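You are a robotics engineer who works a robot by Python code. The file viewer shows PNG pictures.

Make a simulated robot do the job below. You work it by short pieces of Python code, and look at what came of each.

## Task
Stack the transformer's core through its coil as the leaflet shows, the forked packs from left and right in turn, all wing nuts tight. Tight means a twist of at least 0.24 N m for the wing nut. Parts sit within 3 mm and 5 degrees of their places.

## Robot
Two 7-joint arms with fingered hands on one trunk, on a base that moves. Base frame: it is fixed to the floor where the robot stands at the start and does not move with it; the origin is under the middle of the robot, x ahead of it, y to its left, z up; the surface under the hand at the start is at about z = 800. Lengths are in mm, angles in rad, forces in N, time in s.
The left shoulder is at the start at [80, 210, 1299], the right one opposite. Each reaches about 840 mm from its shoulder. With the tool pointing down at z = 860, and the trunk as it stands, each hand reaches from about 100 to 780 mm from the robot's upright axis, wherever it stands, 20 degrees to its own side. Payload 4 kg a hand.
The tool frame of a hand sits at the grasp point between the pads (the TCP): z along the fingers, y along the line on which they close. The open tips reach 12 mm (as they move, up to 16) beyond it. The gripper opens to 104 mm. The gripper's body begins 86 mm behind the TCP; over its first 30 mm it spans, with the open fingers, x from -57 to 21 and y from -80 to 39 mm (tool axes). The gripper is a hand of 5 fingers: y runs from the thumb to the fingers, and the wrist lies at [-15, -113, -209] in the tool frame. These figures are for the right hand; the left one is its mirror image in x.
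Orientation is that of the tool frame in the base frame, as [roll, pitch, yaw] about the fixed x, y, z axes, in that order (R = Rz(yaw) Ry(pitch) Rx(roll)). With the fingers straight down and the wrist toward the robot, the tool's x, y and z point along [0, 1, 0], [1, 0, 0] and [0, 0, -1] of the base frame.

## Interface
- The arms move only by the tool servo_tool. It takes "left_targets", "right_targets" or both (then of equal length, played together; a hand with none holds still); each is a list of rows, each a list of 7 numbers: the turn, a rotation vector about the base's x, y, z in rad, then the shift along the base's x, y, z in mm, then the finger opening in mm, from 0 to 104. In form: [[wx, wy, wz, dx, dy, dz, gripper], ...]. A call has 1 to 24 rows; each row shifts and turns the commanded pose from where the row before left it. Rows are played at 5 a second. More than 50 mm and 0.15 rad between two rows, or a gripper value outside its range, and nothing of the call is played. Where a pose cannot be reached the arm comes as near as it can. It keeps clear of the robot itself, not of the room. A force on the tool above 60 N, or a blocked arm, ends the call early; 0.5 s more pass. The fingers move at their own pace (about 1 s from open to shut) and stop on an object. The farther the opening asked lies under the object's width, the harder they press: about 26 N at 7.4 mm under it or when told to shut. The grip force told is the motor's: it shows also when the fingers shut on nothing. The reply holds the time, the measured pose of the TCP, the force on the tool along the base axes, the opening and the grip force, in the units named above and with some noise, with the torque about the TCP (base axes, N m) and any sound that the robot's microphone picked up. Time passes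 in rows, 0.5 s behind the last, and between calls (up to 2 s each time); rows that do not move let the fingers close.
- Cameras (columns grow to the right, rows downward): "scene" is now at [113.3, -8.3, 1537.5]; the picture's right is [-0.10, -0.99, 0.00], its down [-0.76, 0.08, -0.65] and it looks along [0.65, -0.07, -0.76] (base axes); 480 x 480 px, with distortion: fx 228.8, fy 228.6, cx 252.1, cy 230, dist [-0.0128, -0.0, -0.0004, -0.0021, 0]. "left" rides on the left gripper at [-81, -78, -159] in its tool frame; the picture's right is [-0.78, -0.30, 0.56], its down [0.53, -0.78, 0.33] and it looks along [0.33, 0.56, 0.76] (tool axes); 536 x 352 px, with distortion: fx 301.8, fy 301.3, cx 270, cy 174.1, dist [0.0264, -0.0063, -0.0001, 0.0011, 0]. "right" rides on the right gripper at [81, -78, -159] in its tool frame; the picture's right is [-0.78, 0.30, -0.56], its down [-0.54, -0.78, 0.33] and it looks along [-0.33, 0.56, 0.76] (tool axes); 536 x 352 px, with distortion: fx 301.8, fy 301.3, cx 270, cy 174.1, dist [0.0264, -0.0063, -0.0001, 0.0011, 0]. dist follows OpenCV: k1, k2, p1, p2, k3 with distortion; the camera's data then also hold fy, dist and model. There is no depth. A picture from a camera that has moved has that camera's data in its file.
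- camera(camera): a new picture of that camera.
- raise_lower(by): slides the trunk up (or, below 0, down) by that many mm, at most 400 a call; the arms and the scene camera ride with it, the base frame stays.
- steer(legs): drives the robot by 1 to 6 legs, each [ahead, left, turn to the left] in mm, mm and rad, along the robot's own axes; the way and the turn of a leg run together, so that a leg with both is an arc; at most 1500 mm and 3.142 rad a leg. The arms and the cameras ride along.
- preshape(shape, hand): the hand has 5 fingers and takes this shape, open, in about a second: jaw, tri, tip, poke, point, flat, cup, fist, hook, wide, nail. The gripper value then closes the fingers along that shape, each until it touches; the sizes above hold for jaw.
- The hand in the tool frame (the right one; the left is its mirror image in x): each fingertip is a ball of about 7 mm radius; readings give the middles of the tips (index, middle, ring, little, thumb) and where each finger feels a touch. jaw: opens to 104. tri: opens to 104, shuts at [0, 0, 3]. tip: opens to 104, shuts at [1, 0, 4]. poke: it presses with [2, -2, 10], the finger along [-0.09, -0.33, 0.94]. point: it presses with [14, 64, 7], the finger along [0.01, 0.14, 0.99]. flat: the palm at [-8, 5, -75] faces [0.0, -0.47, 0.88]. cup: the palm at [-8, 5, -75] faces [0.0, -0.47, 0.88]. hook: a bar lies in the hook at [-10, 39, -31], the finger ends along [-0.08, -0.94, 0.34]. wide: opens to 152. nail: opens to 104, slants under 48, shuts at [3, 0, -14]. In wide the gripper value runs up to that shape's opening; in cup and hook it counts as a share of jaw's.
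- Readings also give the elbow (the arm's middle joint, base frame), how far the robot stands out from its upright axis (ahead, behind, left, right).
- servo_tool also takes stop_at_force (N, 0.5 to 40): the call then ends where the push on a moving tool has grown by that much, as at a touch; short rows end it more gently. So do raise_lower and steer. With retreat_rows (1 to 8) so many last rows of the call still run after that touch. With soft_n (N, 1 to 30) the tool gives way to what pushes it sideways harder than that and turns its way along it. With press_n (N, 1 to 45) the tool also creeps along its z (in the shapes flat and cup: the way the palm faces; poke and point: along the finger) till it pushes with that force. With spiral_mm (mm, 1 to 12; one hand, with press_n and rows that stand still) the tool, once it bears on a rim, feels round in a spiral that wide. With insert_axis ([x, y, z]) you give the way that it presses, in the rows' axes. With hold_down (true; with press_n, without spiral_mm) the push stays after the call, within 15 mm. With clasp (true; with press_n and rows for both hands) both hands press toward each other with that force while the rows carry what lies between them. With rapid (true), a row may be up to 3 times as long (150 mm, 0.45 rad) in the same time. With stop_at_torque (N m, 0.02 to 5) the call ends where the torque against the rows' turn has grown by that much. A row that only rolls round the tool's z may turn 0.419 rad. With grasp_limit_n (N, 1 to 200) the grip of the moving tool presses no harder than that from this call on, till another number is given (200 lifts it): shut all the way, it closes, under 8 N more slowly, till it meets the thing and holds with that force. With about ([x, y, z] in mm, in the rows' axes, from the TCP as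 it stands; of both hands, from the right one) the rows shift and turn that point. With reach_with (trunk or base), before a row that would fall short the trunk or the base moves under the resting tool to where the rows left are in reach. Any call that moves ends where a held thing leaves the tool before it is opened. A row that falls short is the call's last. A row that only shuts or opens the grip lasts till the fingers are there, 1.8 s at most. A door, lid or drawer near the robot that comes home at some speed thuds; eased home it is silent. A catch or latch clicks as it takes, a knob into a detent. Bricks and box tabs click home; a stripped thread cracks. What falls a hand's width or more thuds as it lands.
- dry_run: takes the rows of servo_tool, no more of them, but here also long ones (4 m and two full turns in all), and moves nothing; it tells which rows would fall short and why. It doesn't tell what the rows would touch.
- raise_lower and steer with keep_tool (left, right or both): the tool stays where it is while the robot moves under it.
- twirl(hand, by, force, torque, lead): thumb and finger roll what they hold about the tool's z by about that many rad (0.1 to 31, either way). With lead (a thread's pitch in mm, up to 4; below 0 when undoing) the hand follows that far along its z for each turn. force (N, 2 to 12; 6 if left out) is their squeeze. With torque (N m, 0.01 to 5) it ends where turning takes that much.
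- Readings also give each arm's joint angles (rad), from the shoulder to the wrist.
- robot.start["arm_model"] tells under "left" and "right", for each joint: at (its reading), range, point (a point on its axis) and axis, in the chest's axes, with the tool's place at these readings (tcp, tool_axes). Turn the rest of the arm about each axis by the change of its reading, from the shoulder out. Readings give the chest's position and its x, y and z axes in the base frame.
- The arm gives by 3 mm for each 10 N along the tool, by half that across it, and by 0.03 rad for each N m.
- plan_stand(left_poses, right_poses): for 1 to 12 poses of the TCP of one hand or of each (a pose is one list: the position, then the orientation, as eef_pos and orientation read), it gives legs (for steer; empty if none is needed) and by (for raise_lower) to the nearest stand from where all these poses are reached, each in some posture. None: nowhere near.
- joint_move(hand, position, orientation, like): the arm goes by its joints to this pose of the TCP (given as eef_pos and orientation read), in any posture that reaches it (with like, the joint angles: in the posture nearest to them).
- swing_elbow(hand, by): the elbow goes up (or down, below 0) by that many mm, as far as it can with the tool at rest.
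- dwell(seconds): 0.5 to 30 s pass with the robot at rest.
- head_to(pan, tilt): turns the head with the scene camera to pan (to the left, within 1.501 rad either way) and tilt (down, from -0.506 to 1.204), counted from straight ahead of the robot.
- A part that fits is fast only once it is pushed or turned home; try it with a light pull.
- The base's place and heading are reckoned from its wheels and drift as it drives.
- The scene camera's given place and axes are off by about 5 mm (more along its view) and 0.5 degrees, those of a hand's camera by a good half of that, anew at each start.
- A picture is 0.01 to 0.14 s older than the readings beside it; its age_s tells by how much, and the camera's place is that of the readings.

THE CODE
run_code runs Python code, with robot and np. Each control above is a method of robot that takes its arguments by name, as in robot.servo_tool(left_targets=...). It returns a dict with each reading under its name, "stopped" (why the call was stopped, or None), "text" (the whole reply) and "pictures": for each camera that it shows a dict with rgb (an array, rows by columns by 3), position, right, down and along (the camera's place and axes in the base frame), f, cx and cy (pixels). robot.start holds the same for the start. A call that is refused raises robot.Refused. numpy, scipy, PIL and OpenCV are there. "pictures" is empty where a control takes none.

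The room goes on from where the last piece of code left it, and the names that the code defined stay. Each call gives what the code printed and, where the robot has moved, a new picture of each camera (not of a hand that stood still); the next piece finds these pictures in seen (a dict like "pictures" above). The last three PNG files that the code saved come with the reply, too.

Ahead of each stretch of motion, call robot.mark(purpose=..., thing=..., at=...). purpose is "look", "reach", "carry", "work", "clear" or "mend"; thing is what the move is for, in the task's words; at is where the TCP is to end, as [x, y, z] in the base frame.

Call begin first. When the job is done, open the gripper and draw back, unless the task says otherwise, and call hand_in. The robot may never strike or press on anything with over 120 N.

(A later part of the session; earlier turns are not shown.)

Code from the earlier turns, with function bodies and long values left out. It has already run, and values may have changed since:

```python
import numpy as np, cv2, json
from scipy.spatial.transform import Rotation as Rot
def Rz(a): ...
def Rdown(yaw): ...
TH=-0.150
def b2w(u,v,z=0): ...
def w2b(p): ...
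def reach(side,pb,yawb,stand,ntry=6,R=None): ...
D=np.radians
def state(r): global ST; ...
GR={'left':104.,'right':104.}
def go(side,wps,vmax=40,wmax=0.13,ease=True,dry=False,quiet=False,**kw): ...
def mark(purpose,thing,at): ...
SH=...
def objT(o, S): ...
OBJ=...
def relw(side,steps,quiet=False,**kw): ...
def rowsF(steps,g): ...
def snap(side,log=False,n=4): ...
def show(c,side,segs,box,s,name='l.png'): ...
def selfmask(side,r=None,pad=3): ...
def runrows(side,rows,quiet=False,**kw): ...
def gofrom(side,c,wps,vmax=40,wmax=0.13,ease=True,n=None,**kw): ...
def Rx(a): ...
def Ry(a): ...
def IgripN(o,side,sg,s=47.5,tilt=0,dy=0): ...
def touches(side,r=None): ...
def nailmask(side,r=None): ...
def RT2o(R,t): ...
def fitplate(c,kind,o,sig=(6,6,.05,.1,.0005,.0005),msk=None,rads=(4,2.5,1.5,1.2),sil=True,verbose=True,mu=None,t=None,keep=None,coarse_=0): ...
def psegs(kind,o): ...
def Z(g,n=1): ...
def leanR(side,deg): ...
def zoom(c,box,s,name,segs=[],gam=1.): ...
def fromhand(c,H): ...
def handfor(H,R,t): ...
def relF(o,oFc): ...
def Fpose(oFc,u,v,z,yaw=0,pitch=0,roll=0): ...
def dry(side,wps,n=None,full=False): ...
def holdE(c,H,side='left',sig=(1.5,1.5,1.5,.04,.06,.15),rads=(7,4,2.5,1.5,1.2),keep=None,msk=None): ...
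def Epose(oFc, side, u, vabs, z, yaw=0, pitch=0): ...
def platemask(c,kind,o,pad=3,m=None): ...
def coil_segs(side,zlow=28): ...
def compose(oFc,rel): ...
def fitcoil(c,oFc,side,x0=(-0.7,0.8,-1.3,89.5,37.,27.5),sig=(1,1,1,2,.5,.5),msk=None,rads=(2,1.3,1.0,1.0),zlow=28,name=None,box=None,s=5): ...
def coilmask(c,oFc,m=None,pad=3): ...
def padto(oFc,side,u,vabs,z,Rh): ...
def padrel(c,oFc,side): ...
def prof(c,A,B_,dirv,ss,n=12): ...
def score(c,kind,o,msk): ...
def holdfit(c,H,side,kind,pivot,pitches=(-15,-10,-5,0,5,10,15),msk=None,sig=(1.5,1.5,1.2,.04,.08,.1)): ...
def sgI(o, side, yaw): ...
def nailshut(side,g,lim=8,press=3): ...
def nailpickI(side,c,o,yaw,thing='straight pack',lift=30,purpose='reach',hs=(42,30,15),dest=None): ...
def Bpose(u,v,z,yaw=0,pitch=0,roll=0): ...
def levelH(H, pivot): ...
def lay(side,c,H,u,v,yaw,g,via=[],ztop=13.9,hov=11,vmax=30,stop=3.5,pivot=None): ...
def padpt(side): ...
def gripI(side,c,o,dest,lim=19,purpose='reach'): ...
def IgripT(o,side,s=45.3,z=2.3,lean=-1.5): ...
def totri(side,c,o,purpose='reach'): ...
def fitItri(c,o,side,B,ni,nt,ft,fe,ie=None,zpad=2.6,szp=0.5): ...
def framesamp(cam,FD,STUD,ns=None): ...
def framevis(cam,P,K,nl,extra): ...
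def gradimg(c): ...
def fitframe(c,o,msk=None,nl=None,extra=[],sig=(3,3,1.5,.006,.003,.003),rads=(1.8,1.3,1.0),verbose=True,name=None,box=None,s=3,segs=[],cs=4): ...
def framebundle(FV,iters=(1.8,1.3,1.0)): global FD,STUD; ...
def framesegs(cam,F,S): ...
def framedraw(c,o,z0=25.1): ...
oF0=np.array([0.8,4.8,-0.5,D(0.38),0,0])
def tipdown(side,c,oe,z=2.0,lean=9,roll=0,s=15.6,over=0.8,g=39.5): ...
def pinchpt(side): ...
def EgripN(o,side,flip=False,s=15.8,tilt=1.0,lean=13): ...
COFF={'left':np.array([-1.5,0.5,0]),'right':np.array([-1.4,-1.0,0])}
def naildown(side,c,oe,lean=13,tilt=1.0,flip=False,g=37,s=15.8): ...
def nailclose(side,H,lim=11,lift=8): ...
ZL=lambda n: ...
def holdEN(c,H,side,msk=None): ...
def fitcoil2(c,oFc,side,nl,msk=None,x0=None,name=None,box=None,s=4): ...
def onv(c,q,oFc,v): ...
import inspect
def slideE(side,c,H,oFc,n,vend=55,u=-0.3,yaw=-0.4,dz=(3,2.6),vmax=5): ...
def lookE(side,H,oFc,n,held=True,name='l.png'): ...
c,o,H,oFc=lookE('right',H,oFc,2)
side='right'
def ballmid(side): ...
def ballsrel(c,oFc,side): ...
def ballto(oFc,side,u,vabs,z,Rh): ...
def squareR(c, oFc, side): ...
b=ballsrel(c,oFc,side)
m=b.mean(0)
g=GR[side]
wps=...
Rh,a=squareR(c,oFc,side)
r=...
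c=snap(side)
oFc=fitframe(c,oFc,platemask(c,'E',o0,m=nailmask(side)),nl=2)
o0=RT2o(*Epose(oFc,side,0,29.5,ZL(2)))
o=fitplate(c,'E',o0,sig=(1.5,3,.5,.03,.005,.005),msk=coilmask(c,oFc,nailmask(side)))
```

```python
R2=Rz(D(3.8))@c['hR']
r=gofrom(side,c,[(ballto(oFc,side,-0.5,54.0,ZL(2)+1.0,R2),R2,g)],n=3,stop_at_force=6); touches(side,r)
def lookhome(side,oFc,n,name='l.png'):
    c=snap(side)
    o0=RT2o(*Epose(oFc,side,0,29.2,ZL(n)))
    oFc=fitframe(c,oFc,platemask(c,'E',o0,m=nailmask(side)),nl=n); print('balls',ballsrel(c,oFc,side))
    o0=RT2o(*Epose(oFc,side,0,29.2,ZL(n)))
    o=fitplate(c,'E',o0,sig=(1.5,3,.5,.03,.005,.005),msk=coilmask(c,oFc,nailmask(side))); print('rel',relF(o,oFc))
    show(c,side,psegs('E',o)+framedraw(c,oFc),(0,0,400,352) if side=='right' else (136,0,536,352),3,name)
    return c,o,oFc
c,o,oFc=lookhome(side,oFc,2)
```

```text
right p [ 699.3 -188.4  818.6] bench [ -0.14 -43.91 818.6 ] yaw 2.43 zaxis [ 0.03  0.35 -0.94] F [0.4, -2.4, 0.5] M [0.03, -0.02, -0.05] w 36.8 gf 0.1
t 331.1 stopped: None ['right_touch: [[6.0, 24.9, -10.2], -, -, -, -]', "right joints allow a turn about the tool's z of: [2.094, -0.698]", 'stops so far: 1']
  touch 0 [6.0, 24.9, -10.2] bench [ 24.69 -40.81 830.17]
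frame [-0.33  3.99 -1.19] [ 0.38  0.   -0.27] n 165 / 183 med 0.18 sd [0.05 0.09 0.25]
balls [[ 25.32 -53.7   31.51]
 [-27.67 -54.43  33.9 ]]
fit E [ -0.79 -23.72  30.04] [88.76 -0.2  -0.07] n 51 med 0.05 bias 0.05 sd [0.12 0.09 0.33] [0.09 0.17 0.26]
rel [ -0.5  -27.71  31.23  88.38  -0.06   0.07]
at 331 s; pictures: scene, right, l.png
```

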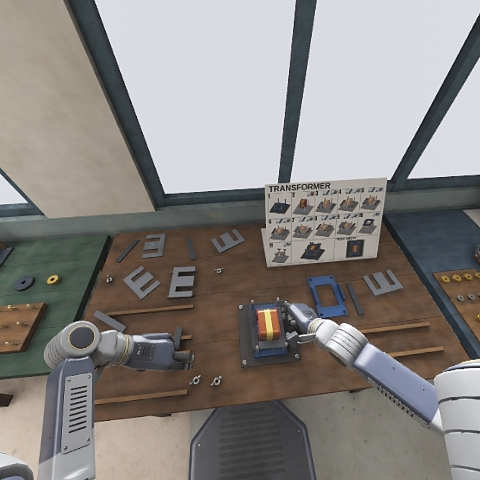

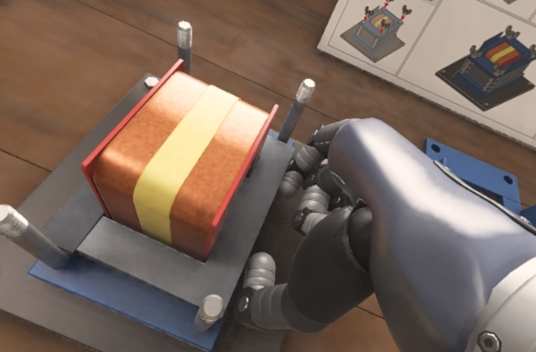

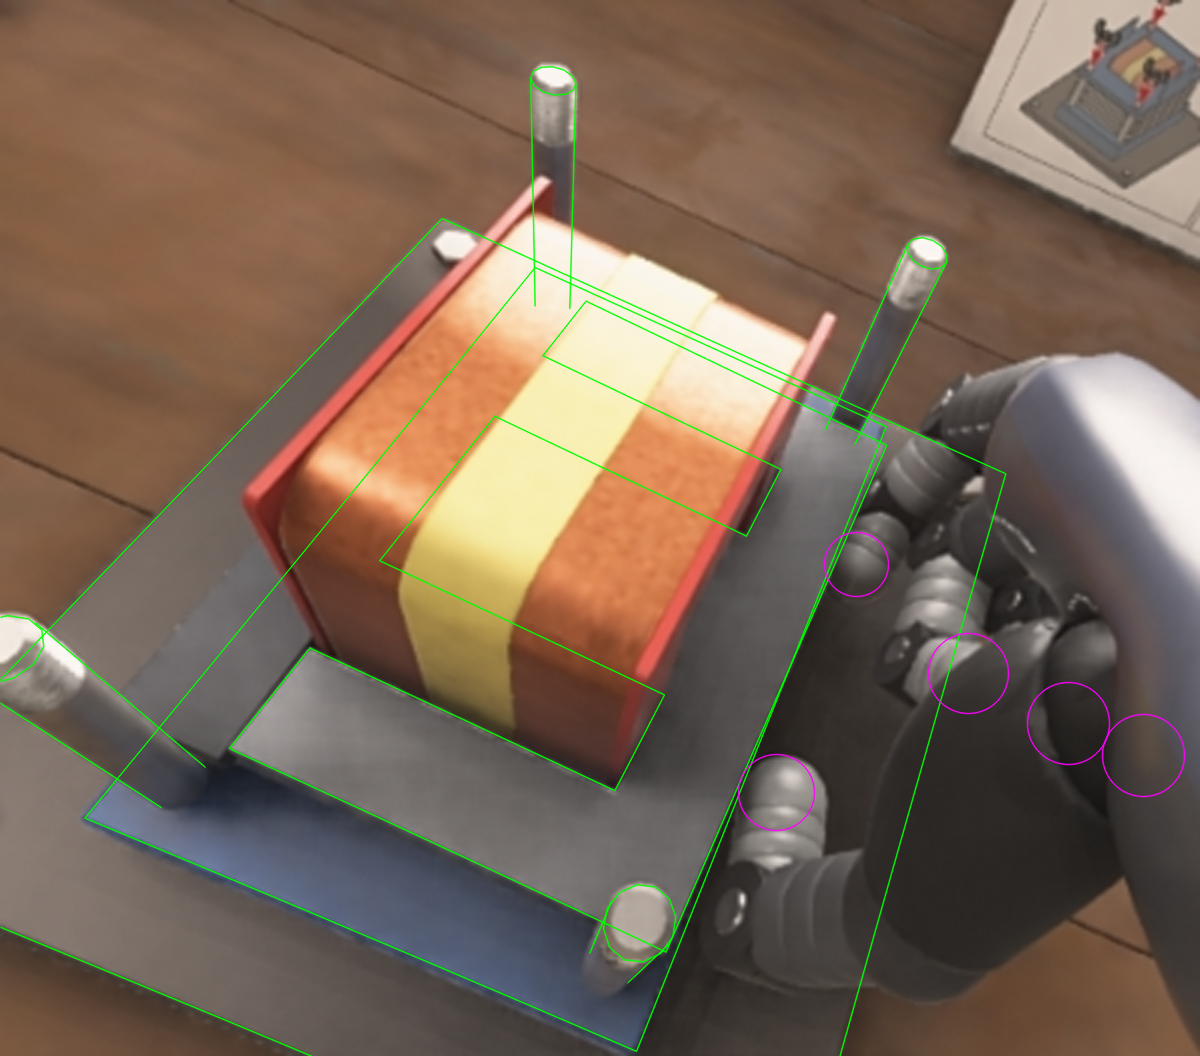

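```python
def ballB(side,u,v,z,Rh): return b2w(u,v,800+z)-Rh@ballmid(side)
def ballsB(c,side):
    T=np.array(ST[side+'_fingertips']); return np.array([w2b(c['hp']+c['hR']@(T[i]+COFF[side]))-[0,0,800] for i in (0,4)])
def levelballs(side,yaw,lean):
    Rh=Rz(TH)@Rdown(D(yaw))@leanR(side,-lean)
    T=np.array(ST[side+'_fingertips']); d=T[0]-T[4]
    return Rh@Rx(-np.arctan2(d[2],d[1]))
Rh=levelballs('right',0,18); print(Rh, c['hR'])
T=np.array(ST['right_fingertips']); print(Rz(-TH)@Rh@(T[0]-T[4]))
print(OBJ['T'],OBJ['I6'])
```

```text
[[ 0.14  0.99  0.07]
 [ 0.94 -0.16  0.3 ]
 [ 0.31  0.03 -0.95]] [[ 0.1   0.99  0.03]
 [ 0.93 -0.11  0.35]
 [ 0.35 -0.   -0.93]]
[53.02 -1.71 -0.56]
('T', array([  94.48, -209.88,    0.  ,    0.02,    0.  ,    0.  ])) ('I', array([  76.38, -301.62,    0.  ,    0.  ,    0.  ,    0.  ]))
at 331 s; pictures: none, as the robot has not moved
```

```python
side='right'; g=GR[side]
Rh=Rz(D(1.8))@levelballs(side,0,18)
pe=ballB(side,76,-274,42,Rh)
mark('clear','forked pack',ballto(oFc,side,0,75,ZL(2)+10,c['hR']))
r=gofrom(side,c,[(ballto(oFc,side,0,75,ZL(2)+10,c['hR']),c['hR'],g)],n=2,quiet=True)
mark('reach','straight pack',pe)
r=go(side,[(ballB(side,25,-135,62,Rh),Rh,g),(ballB(side,66,-250,62,Rh),Rh,g),(pe,Rh,g)],vmax=42)
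c=snap(side); print(ballsB(c,side))
oT=OBJ['T'][1].copy(); oI6=OBJ['I6'][1].copy()
show(c,side,psegs('T',oT)+psegs('I',oI6),(0,0,536,352),2)
```

```text
right p [ 743.6 -425.3  826.5] bench [  79.07 -271.53  826.5 ] yaw 1.6 zaxis [ 0.06  0.31 -0.95] F [0.0, -0.1, 0.2] M [-0.02, -0.01, 0.02] w 36.7 gf 0.0
t 333.9 stopped: None ["right joints allow a turn about the tool's z of: [0.0, 0.0]", 'stops so far: 1']
[[ 101.88 -277.11   38.28]
 [  48.48 -278.37   38.41]]
at 334 s; pictures: scene, right, l.png
```

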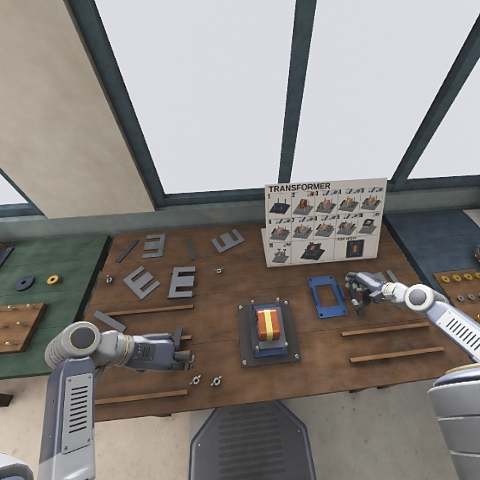

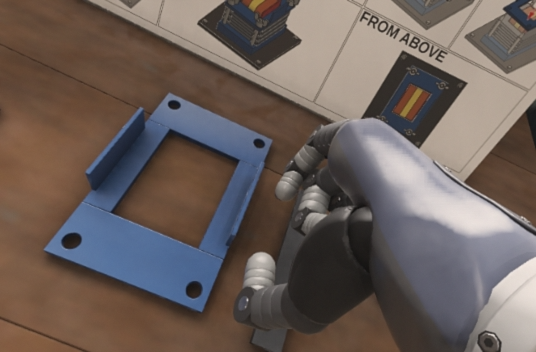

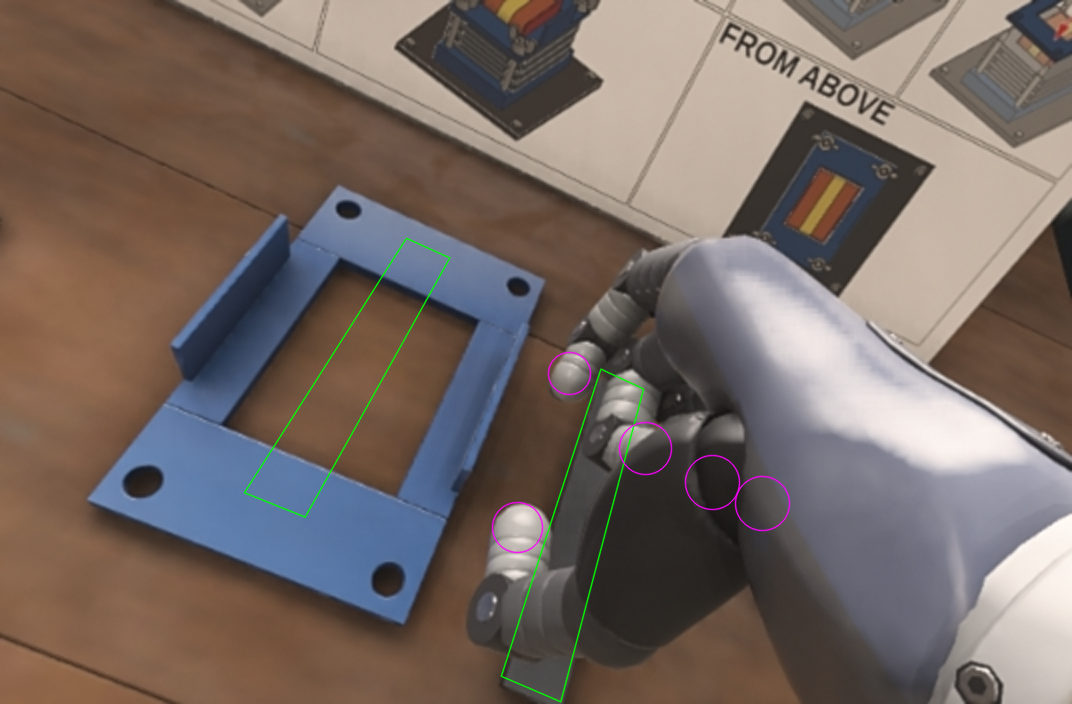

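```python
print(ST['right_joints'] if 'right_joints' in ST else [k for k in ST if 'joint' in k])
print([ (j['range']) for j in robot.start['arm_model']['right']['joints']] if 'joints' in robot.start['arm_model']['right'] else robot.start['arm_model']['right'].keys())
print(ST['text'])
o=fitplate(c,'I',oI6,sig=(3,3,.7,.05,.001,.001),msk=nailmask(side),coarse_=3)
Rp=Rz(TH)@Rdown(D(90))
dry(side,[(ballB(side,76,-277,9,Rh),Rh,37),(ballB(side,76,-305,9,Rh),Rh,37),(ballB(side,76,-300,45,Rh),Rh,37),(b2w(76,-320,840),Rp,29),(b2w(76,-320,795),Rp,29)])
```

```text
['left_joint angles', 'right_joint angles', "right joints allow a turn about the tool's z of"]
dict_keys(['at', 'range', 'point', 'axis', 'slides', 'tcp', 'tool_axes'])
clock: 333.9
left_eef_pos: [677.1, 140.9, 856.6]
left_orientation: [3.138, -0.116, -0.231]
left_ft_force: [-0.4, 0.7, 0.2]
left_moment: [0.0, 0.01, 0.02]
left_gripper_width: 100.6
left_gripper_force: 0.0
left_shape: tri
left_fingertips: [[-7.4, 58.3, 2.4], [8.6, 59.4, 3.0], [25.2, -7.2, -54.9], [36.3, -9.2, -61.6], [0.0, -60.4, 1.8]]
left_joint angles: [-0.351, -0.29, 0.653, 1.895, 0.833, -1.765, -1.868]
left_elbow: [394.1, 218.3, 1015.2]
right_eef_pos: [743.6, -425.3, 826.5]
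right_orientation: [3.118, -0.316, 1.456]
right_ft_force: [0.0, -0.1, 0.2]
right_moment: [-0.02, -0.01, 0.02]
right_gripper_width: 36.7
right_gripper_force: 0.0
right_shape: nail
right_fingertips: [[1.6, 26.3, -13.8], [-9.2, -3.6, -46.8], [-24.7, -6.9, -56.0], [-36.2, -8.0, -62.2], [2.2, -27.1, -14.9]]
right_joint angles: [-1.436, -1.011, 1.068, 1.442, 1.587, -0.449, -0.335]
right_elbow: [347.5, -474.9, 1145.6]
right joints allow a turn about the tool's z of: [0.0, 0.0]
trunk travel left (down, up): [-674.0, 166.0]
robot x, y, heading: [384.9, -10.0, -0.141]
stands out: [479.0, 270.0, 361.0, 528.0]
chest position: [383.2, -13.3, 1302.1]
chest axes: [[0.9901, -0.1405, -0.0011], [0.1405, 0.9901, 0.0007], [0.001, -0.0009, 1.0]]
head pan, tilt: [-0.105, 0.86]
stops so far: 1
fit I [  74.56 -302.97   -0.13] [ 0.05 -0.   -0.  ] n 36 med 0.27 bias -0.1 sd [0.16 0.21 0.69] [0.14 0.06 0.06]
right hand would fall short: row 4, 5 (row 4: joint 1 at its end (1 is at the shoulder); short by 2.0 mm and 0.157 rad; another posture of the arm reaches the last pose; with reach_with the robot looks for a place from which the rows are in reach)
at 334 s; pictures: scene
```

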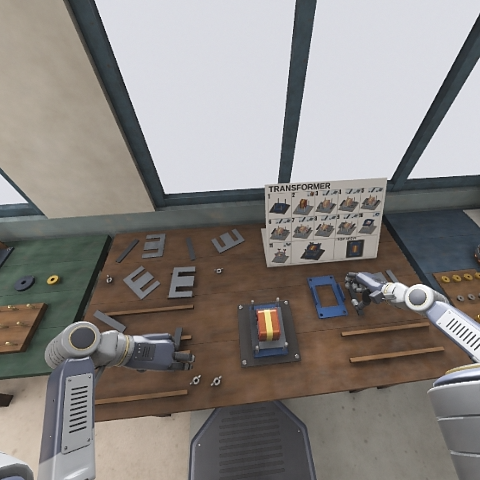

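```python
oI6=o.copy()
Rs=Rz(D(-25))@Rh
nrm=np.array([np.sin(D(25)),np.cos(D(25))]); cen=np.array([72,-315.]); bp_=cen+16.5*nrm
for y in (65,75):
    Rp=Rz(TH)@Rdown(D(y))
    dry(side,[(ballB(side,76,-277,9,Rh),Rh,37),(ballB(side,*bp_,9,Rs),Rs,37),(ballB(side,*bp_,45,Rs),Rs,37),(b2w(72,-315,840),Rp,29),(b2w(72,-315,793),Rp,29),(b2w(72,-315,830),Rp,29),(b2w(-85,-305,830),Rz(TH)@Rdown(D(90)),29)])
oE7=OBJ['E7'][1].copy()
for fl in (False,True):
    pg,Rg=EgripN(oE7,'right',flip=fl); print(fl,w2b(pg),np.degrees(np.arctan2(Rg[1,1],Rg[0,1])-TH))
    for dz in (0,-60,-120):
        print(dz,reach('right',w2b(pg),0,(-338,85,0.009,dz),R=Rz(-TH)@Rg))
```

```text
every row is in reach
every row is in reach
False [ 124.95 -422.31  793.53] -80.91257867450673
0 (array([ 0.62,  0.27, -0.04,  1.19, -0.4 , -0.92,  1.07]), np.float64(2.4667833143000244e-05))
-60 (array([ 0.62,  0.29, -0.04,  1.38, -0.35, -1.1 ,  0.99]), np.float64(0.0002375637551920247))
-120 (array([ 0.61,  0.34, -0.03,  1.52, -0.33, -1.29,  0.91]), np.float64(2.3397279274044245e-05))
True [ 114.03 -422.25  793.53] 99.08742132549325
0 (array([ 0.78,  1.09, -1.39,  0.07,  1.61, -1.6 , -2.4 ]), np.float64(0.19320933631691786))
-60 (array([ 0.77,  1.2 , -2.04,  0.07,  2.27, -1.7 , -2.38]), np.float64(0.12834610351702103))
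-120 (array([ 0.77,  1.27, -1.37,  0.07,  1.62, -1.84, -2.34]), np.float64(0.07595203233580294))
at 334 s; pictures: scene
```

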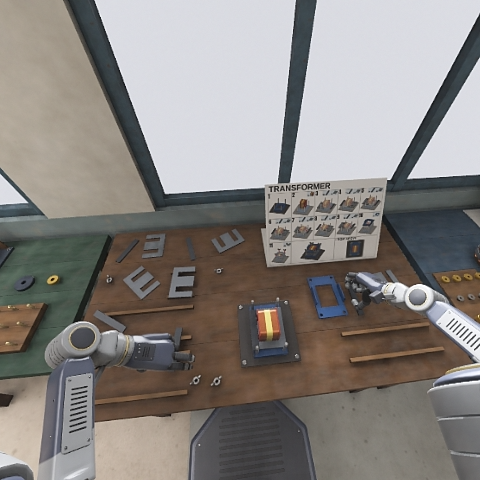

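```python
a=20; Rs=Rz(D(-a))@Rh
nrm=np.array([np.sin(D(a)),np.cos(D(a))]); cen=np.array([72,-316.]); bp_=cen+16*nrm
mark('work','straight pack',ballB(side,*bp_,8.5,Rs))
r=gofrom(side,c,[(ballB(side,75,-279,16,Rh),Rh,37),(ballB(side,75,-281,8.3,Rh),Rh,37)],vmax=9,stop_at_force=3)
c=snap(side); print(ballsB(c,side))
r=gofrom(side,c,[(ballB(side,75,-287,8.3,Rh),Rh,37),(ballB(side,*bp_,8.3,Rs),Rs,37)],vmax=6,wmax=0.08,stop_at_force=4); touches(side,r)
c=snap(side); print(ballsB(c,side))
o=np.array([72,-316,0,D(-a),0,0.]); o=fitplate(c,'I',o,sig=(5,3,.7,.1,.001,.001),msk=nailmask(side),coarse_=5)
show(c,side,psegs('I',o),(0,0,536,352),2)
```

```text
right p [ 742.5 -427.6  798.2] bench [  78.32 -273.97  798.2 ] yaw 1.06 zaxis [ 0.07  0.3  -0.95] F [-0.4, -0.2, 0.2] M [0.0, -0.02, 0.01] w 36.7 gf 0.1
t 336.4 stopped: None ["right joints allow a turn about the tool's z of: [0.0, -1.047]", 'stops so far: 1']
[[ 102.13 -279.37   11.19]
 [  48.72 -280.11   10.97]]
right p [ 743.7 -449.3  795.2] bench [  82.75 -295.25  795.2 ] yaw -18.5 zaxis [ 0.17  0.26 -0.95] F [0.7, 0.7, 2.4] M [-0.02, 0.05, -0.01] w 36.7 gf 0.1
t 338.7 stopped: None ['right_touch: [[-5.5, 28.9, -11.8], -, -, -, [-2.3, -28.5, -6.7]]', "right joints allow a turn about the tool's z of: [1.396, 0.0]", 'stops so far: 1']
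  touch 0 [-5.5, 28.9, -11.8] bench [ 107.07 -312.75  805.53]
  touch 4 [-2.3, -28.5, -6.7] bench [  54.23 -290.2   800.06]
[[ 104.13 -307.65    8.54]
 [  53.54 -291.17    8.14]]
fit I [  71.74 -318.8    -0.01] [-20.52  -0.    -0.  ] n 20 med 0.14 bias -0.0 sd [0.16 0.37 0.7 ] [0.75 0.06 0.06]
at 339 s; pictures: scene, right, l.png
```

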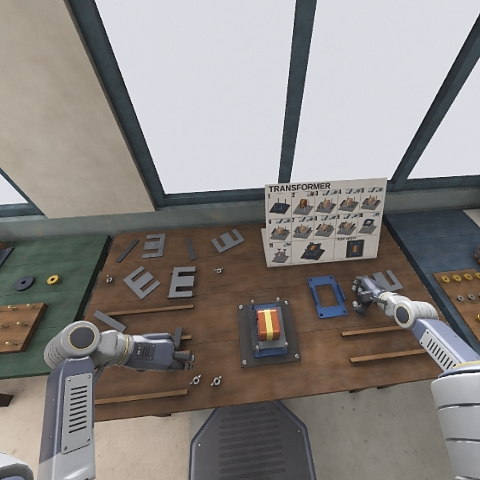

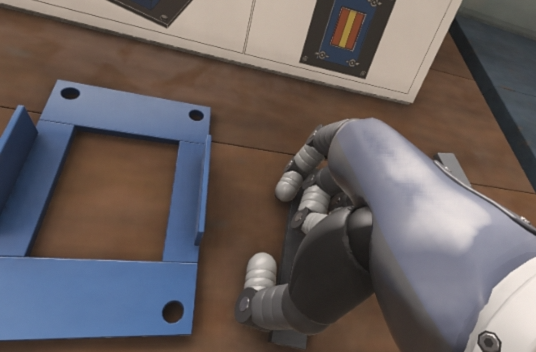

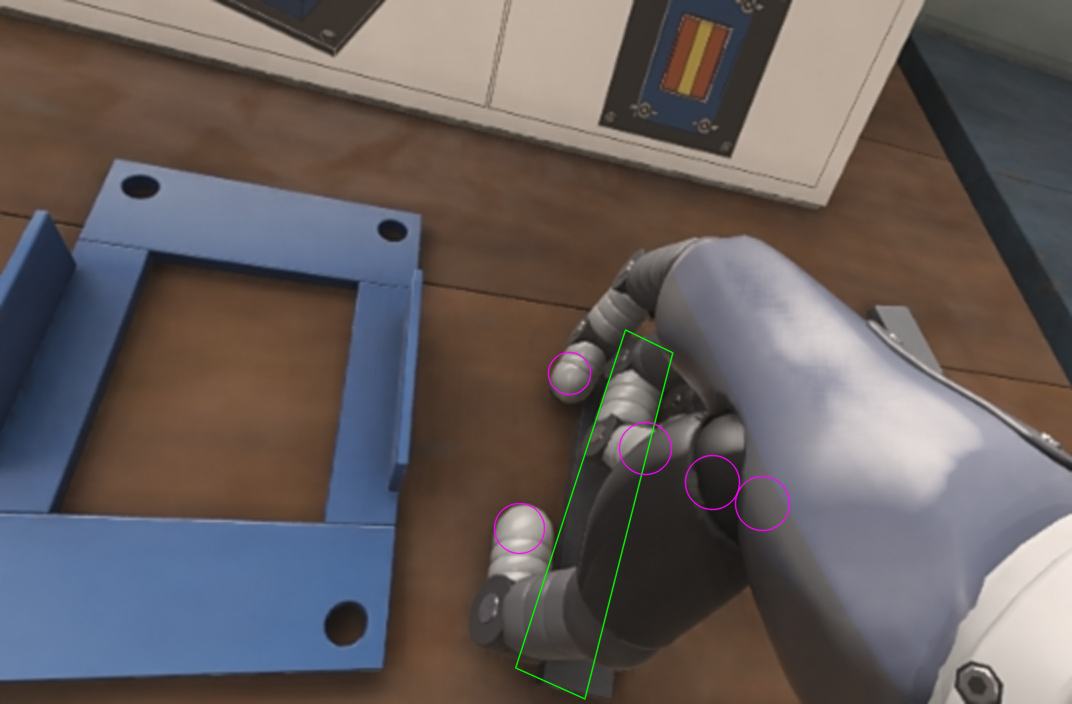

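```python
o=np.array([72,-317,0,D(-14),0,0.])
sg=sgI(o,side,76); pg,Rg=IgripN(o,side,sg,s=0); mark('reach','straight pack',pg)
Rm=Rot.from_rotvec(0.25*Rot.from_matrix(Rg@c['hR'].T).as_rotvec()).as_matrix()@c['hR']
r=gofrom(side,c,[(c['hp']+Rz(TH)@[0,2,14],c['hR'],37),(c['hp']+Rz(TH)@[0,-4,38],Rm,29),(pg+[0,0,42],Rg,29)],vmax=20,wmax=0.145)
c=snap(side)
best=None
for y in (-8,-14,-20):
    oo=fitplate(c,'I',np.array([72,-317,0,D(y),0,0.]),sig=(5,5,.7,.1,.001,.001),msk=nailmask(side),coarse_=5); s_=score(c,'I',oo,nailmask(side))
    if best is None or s_>best[0]: best=(s_,oo)
oI6=best[1]
show(c,side,psegs('I',oI6)+psegs('E',oE7),(0,0,536,352),2)
```

```text
right p [ 728.4 -466.1  831. ] bench [  70.13 -314.15  831.  ] yaw 76.22 zaxis [ 0.  0. -1.] F [0.5, 0.4, 0.8] M [-0.01, 0.0, 0.0] w 28.7 gf 0.1
t 341.9 stopped: None ["right joints allow a turn about the tool's z of: [5.236, -0.175]", 'stops so far: 1']
fit I [  75.39 -319.28   -0.1 ] [-11.23   0.    -0.01] n 68 med 0.1 bias -0.07 sd [0.22 0.25 0.68] [0.17 0.06 0.06]
fit I [  75.39 -319.28   -0.1 ] [-11.23   0.    -0.01] n 68 med 0.1 bias -0.07 sd [0.22 0.25 0.68] [0.17 0.06 0.06]
fit I [  75.38 -319.29   -0.07] [-11.24   0.    -0.01] n 68 med 0.1 bias -0.07 sd [0.22 0.25 0.68] [0.17 0.06 0.06]
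at 342 s; pictures: scene, right, l.png
```

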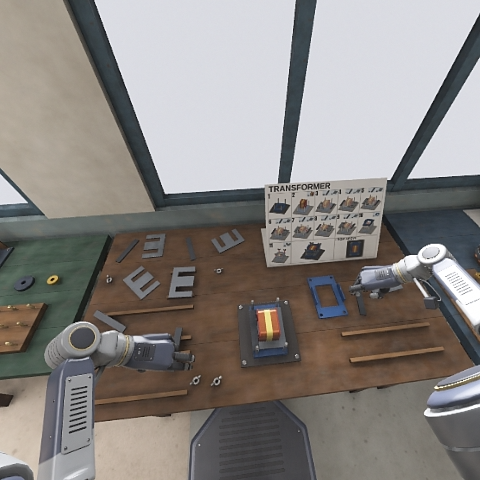

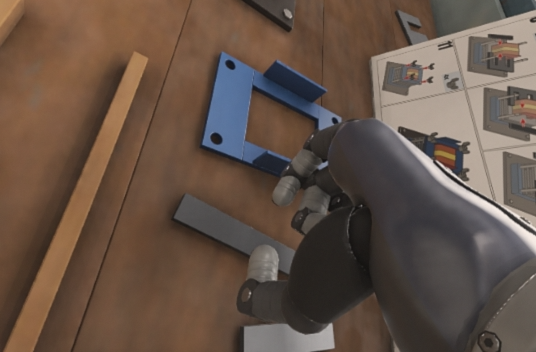

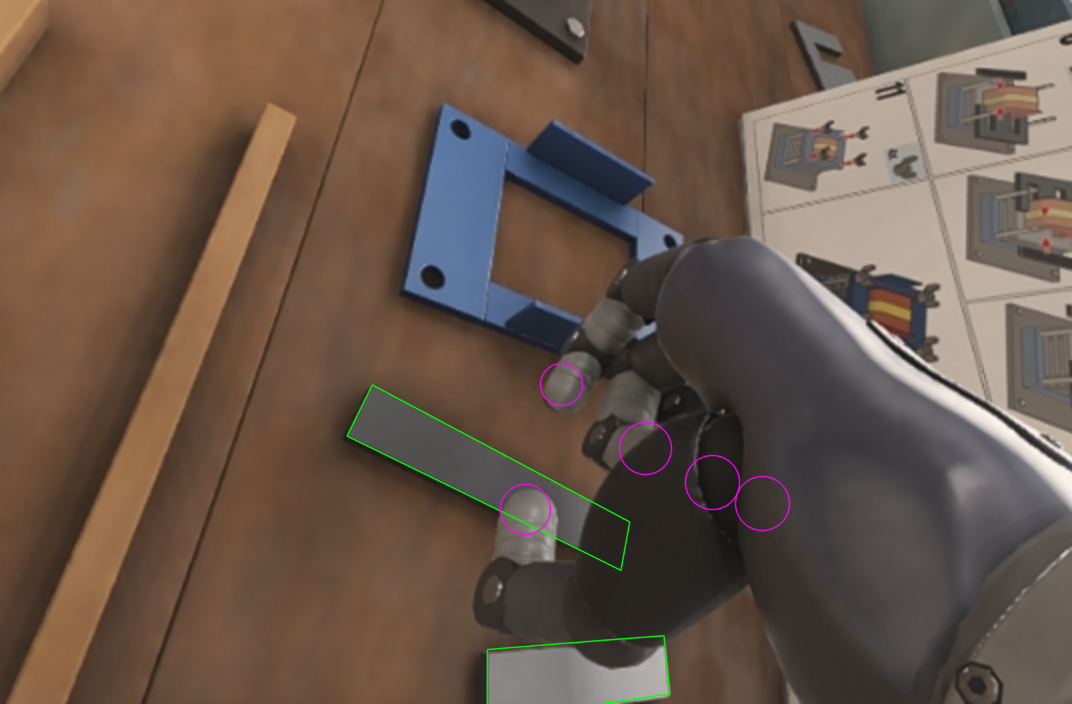

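```python
sg=sgI(oI6,side,78); pg,Rg=IgripN(oI6,side,sg,s=0)
dry(side,[(pg+[0,0,15],Rg,29),(pg,Rg,29)])
def layyaw(side,H,want):
    best=None
    for y in (0,180):
        ph,Rh=handfor(levelH(H,pinchpt(side)),*Bpose(0,0,0,y)); yy=np.degrees(np.arctan2(Rh[1,1],Rh[0,1])-TH); d=abs((yy-want+180)%360-180)
        if best is None or d<best[0]: best=(d,y)
    return best[1]
c,o,H,r=nailpickI(side,c,oI6,78,hs=(30,15),dest=b2w(-85,-305,812))
show(c,side,psegs('I',o),(100,100,400,352),3)
```

```text
every row is in reach
fit I [  76.77 -319.41   -0.05] [-11.43   0.    -0.01] n 77 med 0.14 bias 0.0 sd [0.21 0.29 0.67] [0.15 0.06 0.06]
down [  72.57 -316.91  794.1 ] [0.6, -0.6, 1.0] None [[6.0, 17.7, -5.9], None, None, None, None]
 shut 13.3 8.4 [0.8, 0.6, 2.4] [[-0.5, 9.1, -8.8], None, None, None, [1.2, -10.1, -10.0]] None
right p [ 730.3 -469.4  820.2] bench [  72.5  -317.13  820.2 ] yaw 78.34 zaxis [ 0.01 -0.   -1.  ] F [0.4, 0.0, -1.2] M [-0.02, 0.02, -0.02] w 12.4 gf 7.8
t 349.4 stopped: None ['right_touch: [[-0.1, 7.7, -8.3], -, -, -, [1.5, -10.6, -9.2]]', "right joints allow a turn about the tool's z of: [5.236, 0.0]", 'stops so far: 1']
held: score 28.3 o [  76.63 -322.75   26.01] [-12.79   1.71  -4.78] pivot in part [-1.74  1.65  1.18]
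at 349 s; pictures: scene, right, l.png
```

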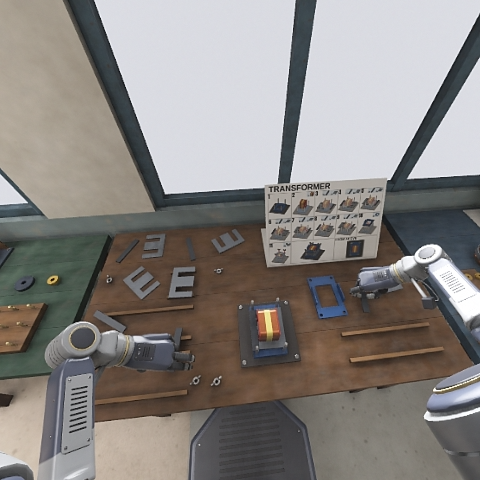

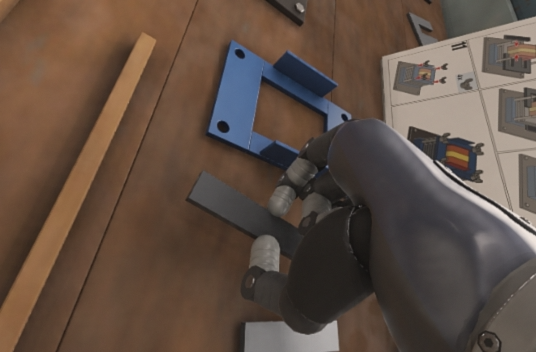

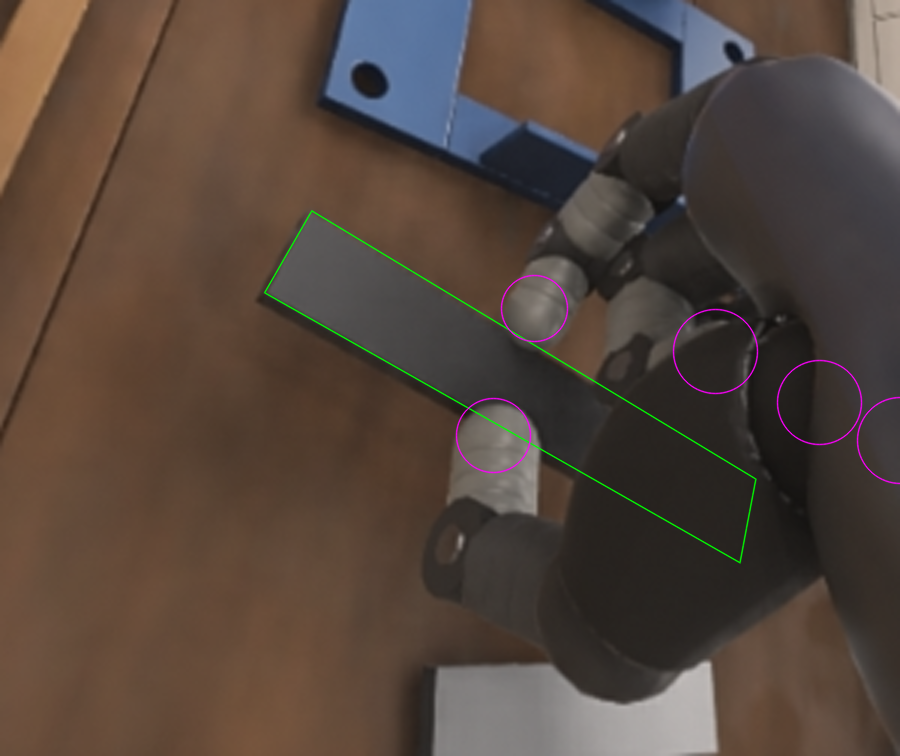

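```python
y=layyaw(side,H,90); print(y)
r=lay(side,c,H,-85,-305,y,30,via=[(c['hp']+Rz(TH)@[-25,2,9],c['hR'],0)],ztop=12.5,hov=9)
c=snap(side); o=fitplate(c,'I',np.array([-85,-305,12.5,0,0,0.]),sig=(4,4,.7,.1,.002,.002),msk=nailmask(side),coarse_=4)
show(c,side,psegs('I',o),(100,100,400,352),3)
```

```text
0
hover [ -89.27 -302.24  815.6 ] [-0.1, 0.6, -2.0] 12.3
right p [ 572.  -430.1  809.9] bench [ -89.89 -301.92  809.9 ] yaw 91.34 zaxis [ 0.  0. -1.] F [-0.3, -0.7, -0.5] M [-0.02, -0.03, 0.05] w 12.3 gf 8.1
t 353.6 stopped: stopped in row 4 (right hand): the force on the tool changed by as much as was asked; the commanded pose now lies on the row's line, as far along as the tool got ['right_touch: [[0.9, 8.6, -8.5], -, -, -, [0.4, -11.2, -9.2]]', "right joints allow a turn about the tool's z of: [2.269, -1.92]", 'stops so far: 1', "stopped in row 4 (right hand): the force on the tool changed by as much as was asked; the commanded pose now lies on the row's line, as far along as the tool got"]
fit I [ -83.92 -303.45   12.56] [ 1.6  -0.    0.01] n 67 med 0.14 bias 0.02 sd [0.16 0.36 0.66] [0.22 0.11 0.11]
at 355 s; pictures: scene, right, left, l.png
```

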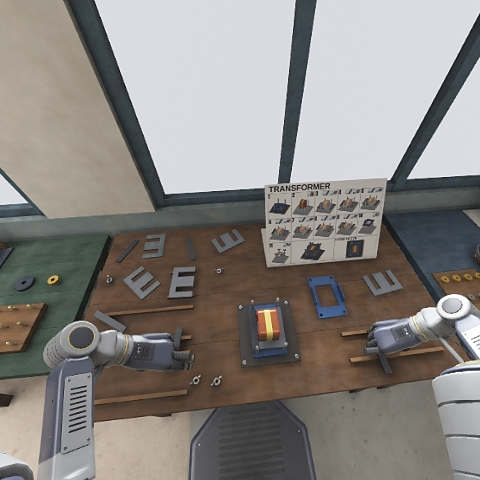

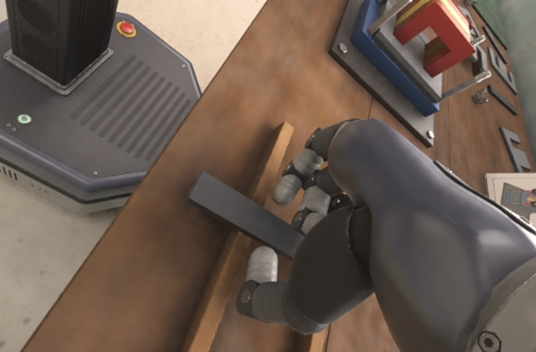

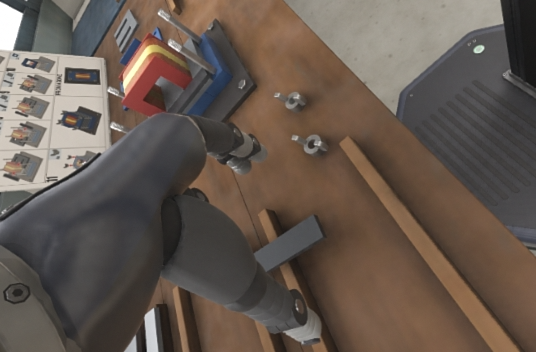

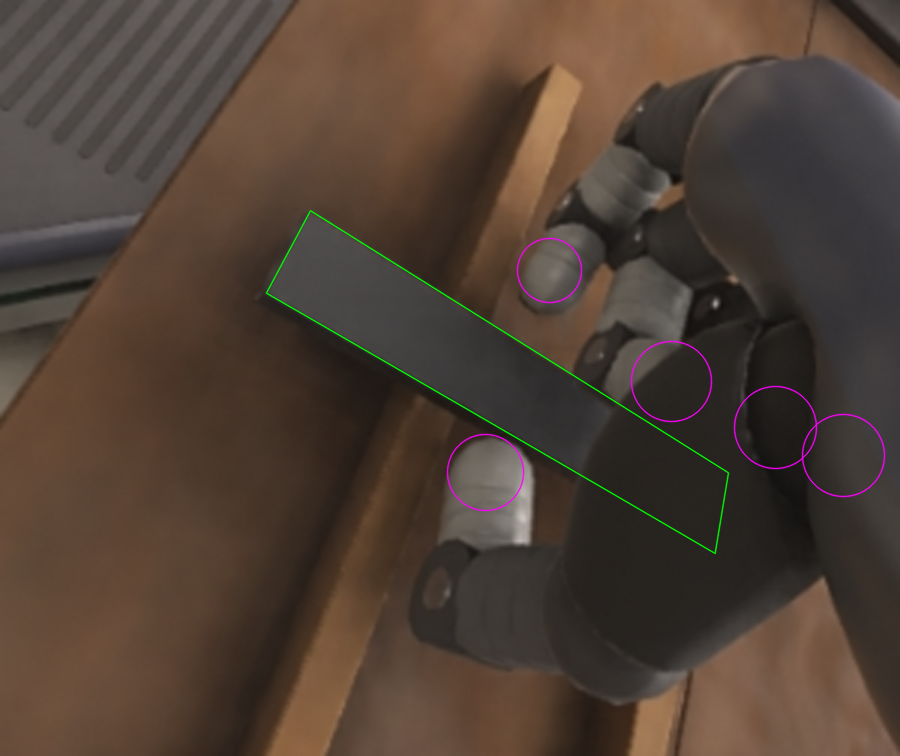

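```python
IgripT.__defaults__=(44.3,2.3,-1.5)
c,oI6=totri('right',c,o)
side='left'; c=snap(side)
oI1=fitplate(c,'I',np.array([-26.9,273.3,12.5,D(-5),0,0.]),sig=(4,4,.7,.1,.002,.002),msk=selfmask(side),coarse_=5)
show(c,side,psegs('I',oI1),(136,100,436,352),3)
print(w2b(c['hp']), w2b(IgripT(oI1,side)[0]))
```

```text
fit I [ -84.24 -305.44   12.6 ] [1.91 0.   0.01] n 49 med 0.13 bias 0.08 sd [0.27 0.38 0.68] [0.38 0.11 0.11]
fit I [-26.51 272.24  12.61] [-4.72 -0.01 -0.01] n 73 med 0.11 bias 0.17 sd [0.35 0.33 0.68] [0.18 0.11 0.11]
[-70.82 277.08 860.49] [-69.08 275.75 818.37]
at 358 s; pictures: scene, right, l.png
```

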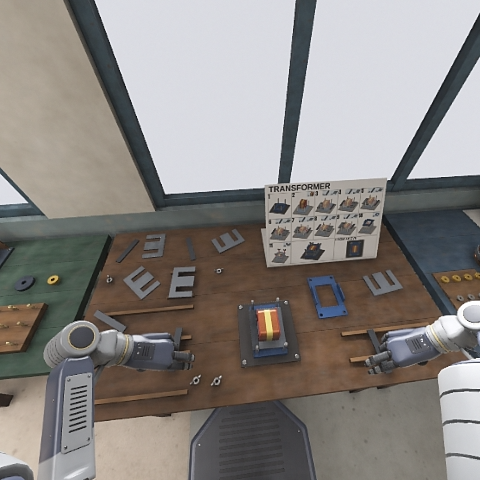

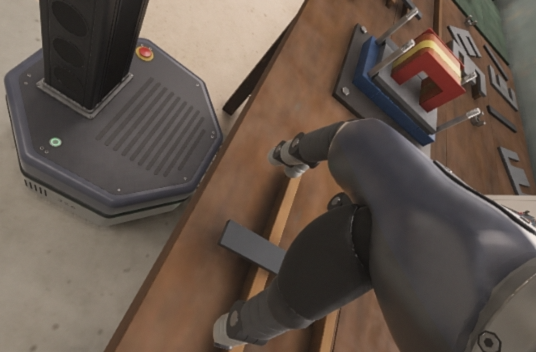

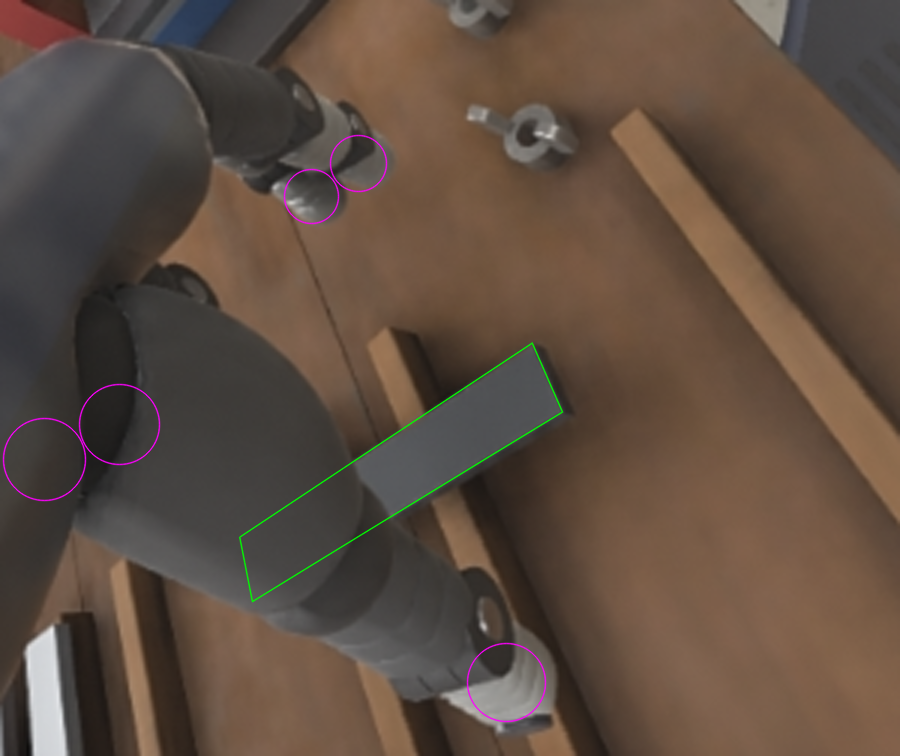

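```python
oFL=np.array([0.8,4.8,-0.5,D(0.38),0,0]) if 'oF0' not in globals() else np.array(oF0,float)
print(oFL)
mark('reach','straight pack',IgripT(oI1,side)[0])
c,o,H,r=gripI(side,c,oI1,Fpose(oFL,-44,-41,ZL(3)+8)[1],lim=17)
print(r.get('left_touch'),r['left_fingertips'],r['left_ft_force'])
BL=(170,180,310,320); BR=(226,180,366,320)
zoom(c,BL,8,'l.png',psegs('I',o),gam=0.7)
```

```text
[ 0.8   4.8  -0.5   0.01  0.    0.  ]
at end None None
fit I [-26.62 272.02  12.62] [-4.69 -0.02 -0.01] n 44 med 0.08 bias 0.05 sd [0.28 0.37 0.67] [0.11 0.11 0.11]
left to go [-0.21  1.1  -0.2 ]
15.4 16.4 [[-8.9, 9.3, 4.4], [8.4, 8.9, 4.9], None, None, [-0.2, -10.1, 3.1]] [[-9.2, 14.3, 3.4], [8.9, 13.8, 4.3], [24.4, -8.1, -55.5], [36.3, -7.9, -63.6], [0.0, -16.1, 3.3]]
left p [678.7 138.  837. ] bench [-69.28 275.74 837.  ] yaw -94.64 zaxis [-0.03  0.01 -1.  ] F [0.0, 0.3, -0.5] M [0.0, 0.04, 0.0] w 14.6 gf 17.1
t 364.4 stopped: None ['left_touch: [[-8.2, 8.3, 2.8], [9.5, 9.2, 4.7], -, -, [0.1, -9.6, 3.3]]', "left joints allow a turn about the tool's z of: [0.175, -1.571]", 'stops so far: 1']
[[-8.2, 8.3, 2.8], [9.5, 9.2, 4.7], None, None, [0.1, -9.6, 3.3]] [[-8.3, 13.5, 2.8], [10.1, 12.6, 4.4], [25.2, -6.2, -65.9], [37.0, -6.4, -70.4], [0.0, -16.1, 3.3]] [0.0, 0.3, -0.5]
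at 365 s; pictures: scene, left, l.png
```

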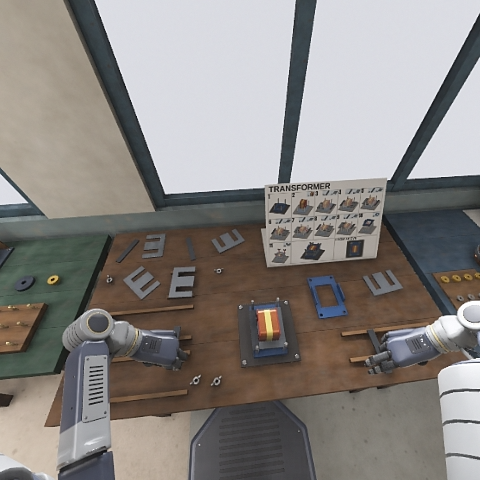

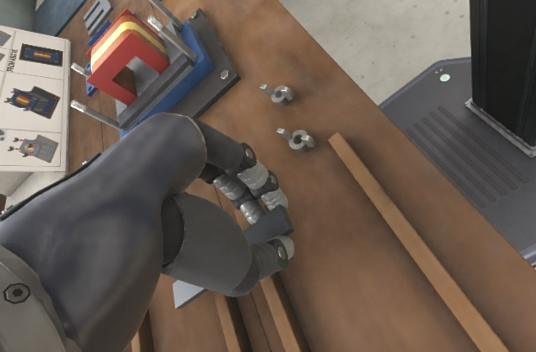

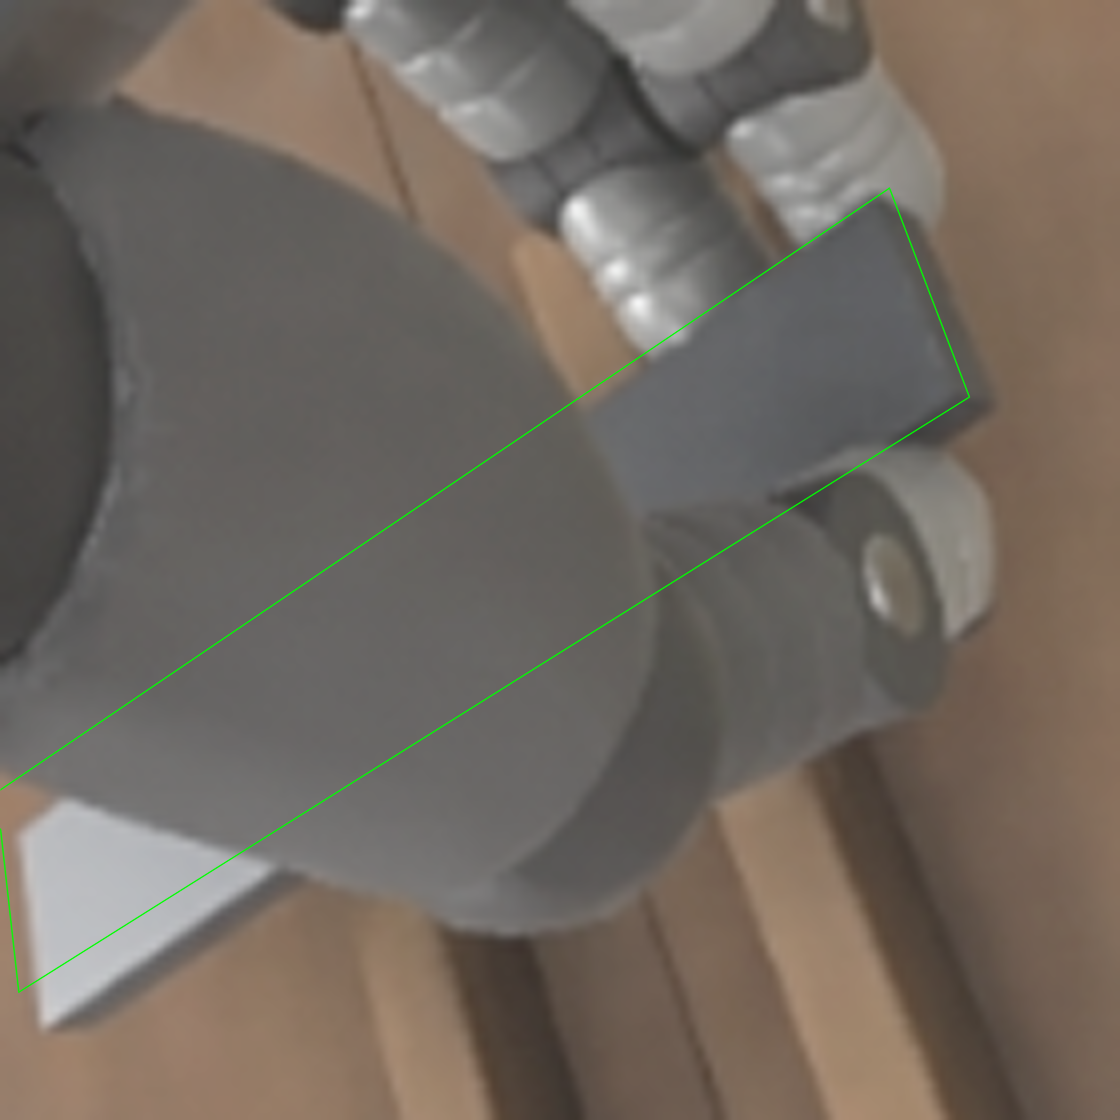

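```python
o,H=fitItri(c,o,side,BL,(876,200),(958,393),(43,1028),(20,835),(600,405))
zoom(c,BL,8,'l.png',psegs('I',o),gam=0.7)
def Ipose(oFc,H,u,v,z,pitch,yaw=0):
    # I at frame (u,v,z), far end down by pitch; the hand keeps its roll
    R,t=Fpose(oFc,u,v,z,yaw,pitch)
    return R,t
print(H[0],H[1])
for pit in (2,4,6):
    ph,Rh=handfor(H,*Fpose(oFL,-0.5,-51,102,0,pit)); print(pit,w2b(ph),Rz(-TH)@Rh[:,2])
```

```text
I [-24.91 273.79  26.31] [-2.84  2.19  6.03] res [ 0.2 -0.6 -0.1  0.6 -0.1  0.2 -0.1 -0.4] pad in I [-45.43  -0.1    2.87] droop 4.5
[[ 1.   -0.03  0.08]
 [-0.03 -1.    0.03]
 [ 0.08 -0.03 -1.  ]] [43.55 -1.6   9.89]
2 [-43.32 -46.51 909.51] [ 0.04 -0.03 -1.  ]
4 [-43.01 -46.51 911.04] [ 0.01 -0.03 -1.  ]
6 [-42.65 -46.51 912.56] [-0.03 -0.04 -1.  ]
at 365 s; pictures: l.png
```

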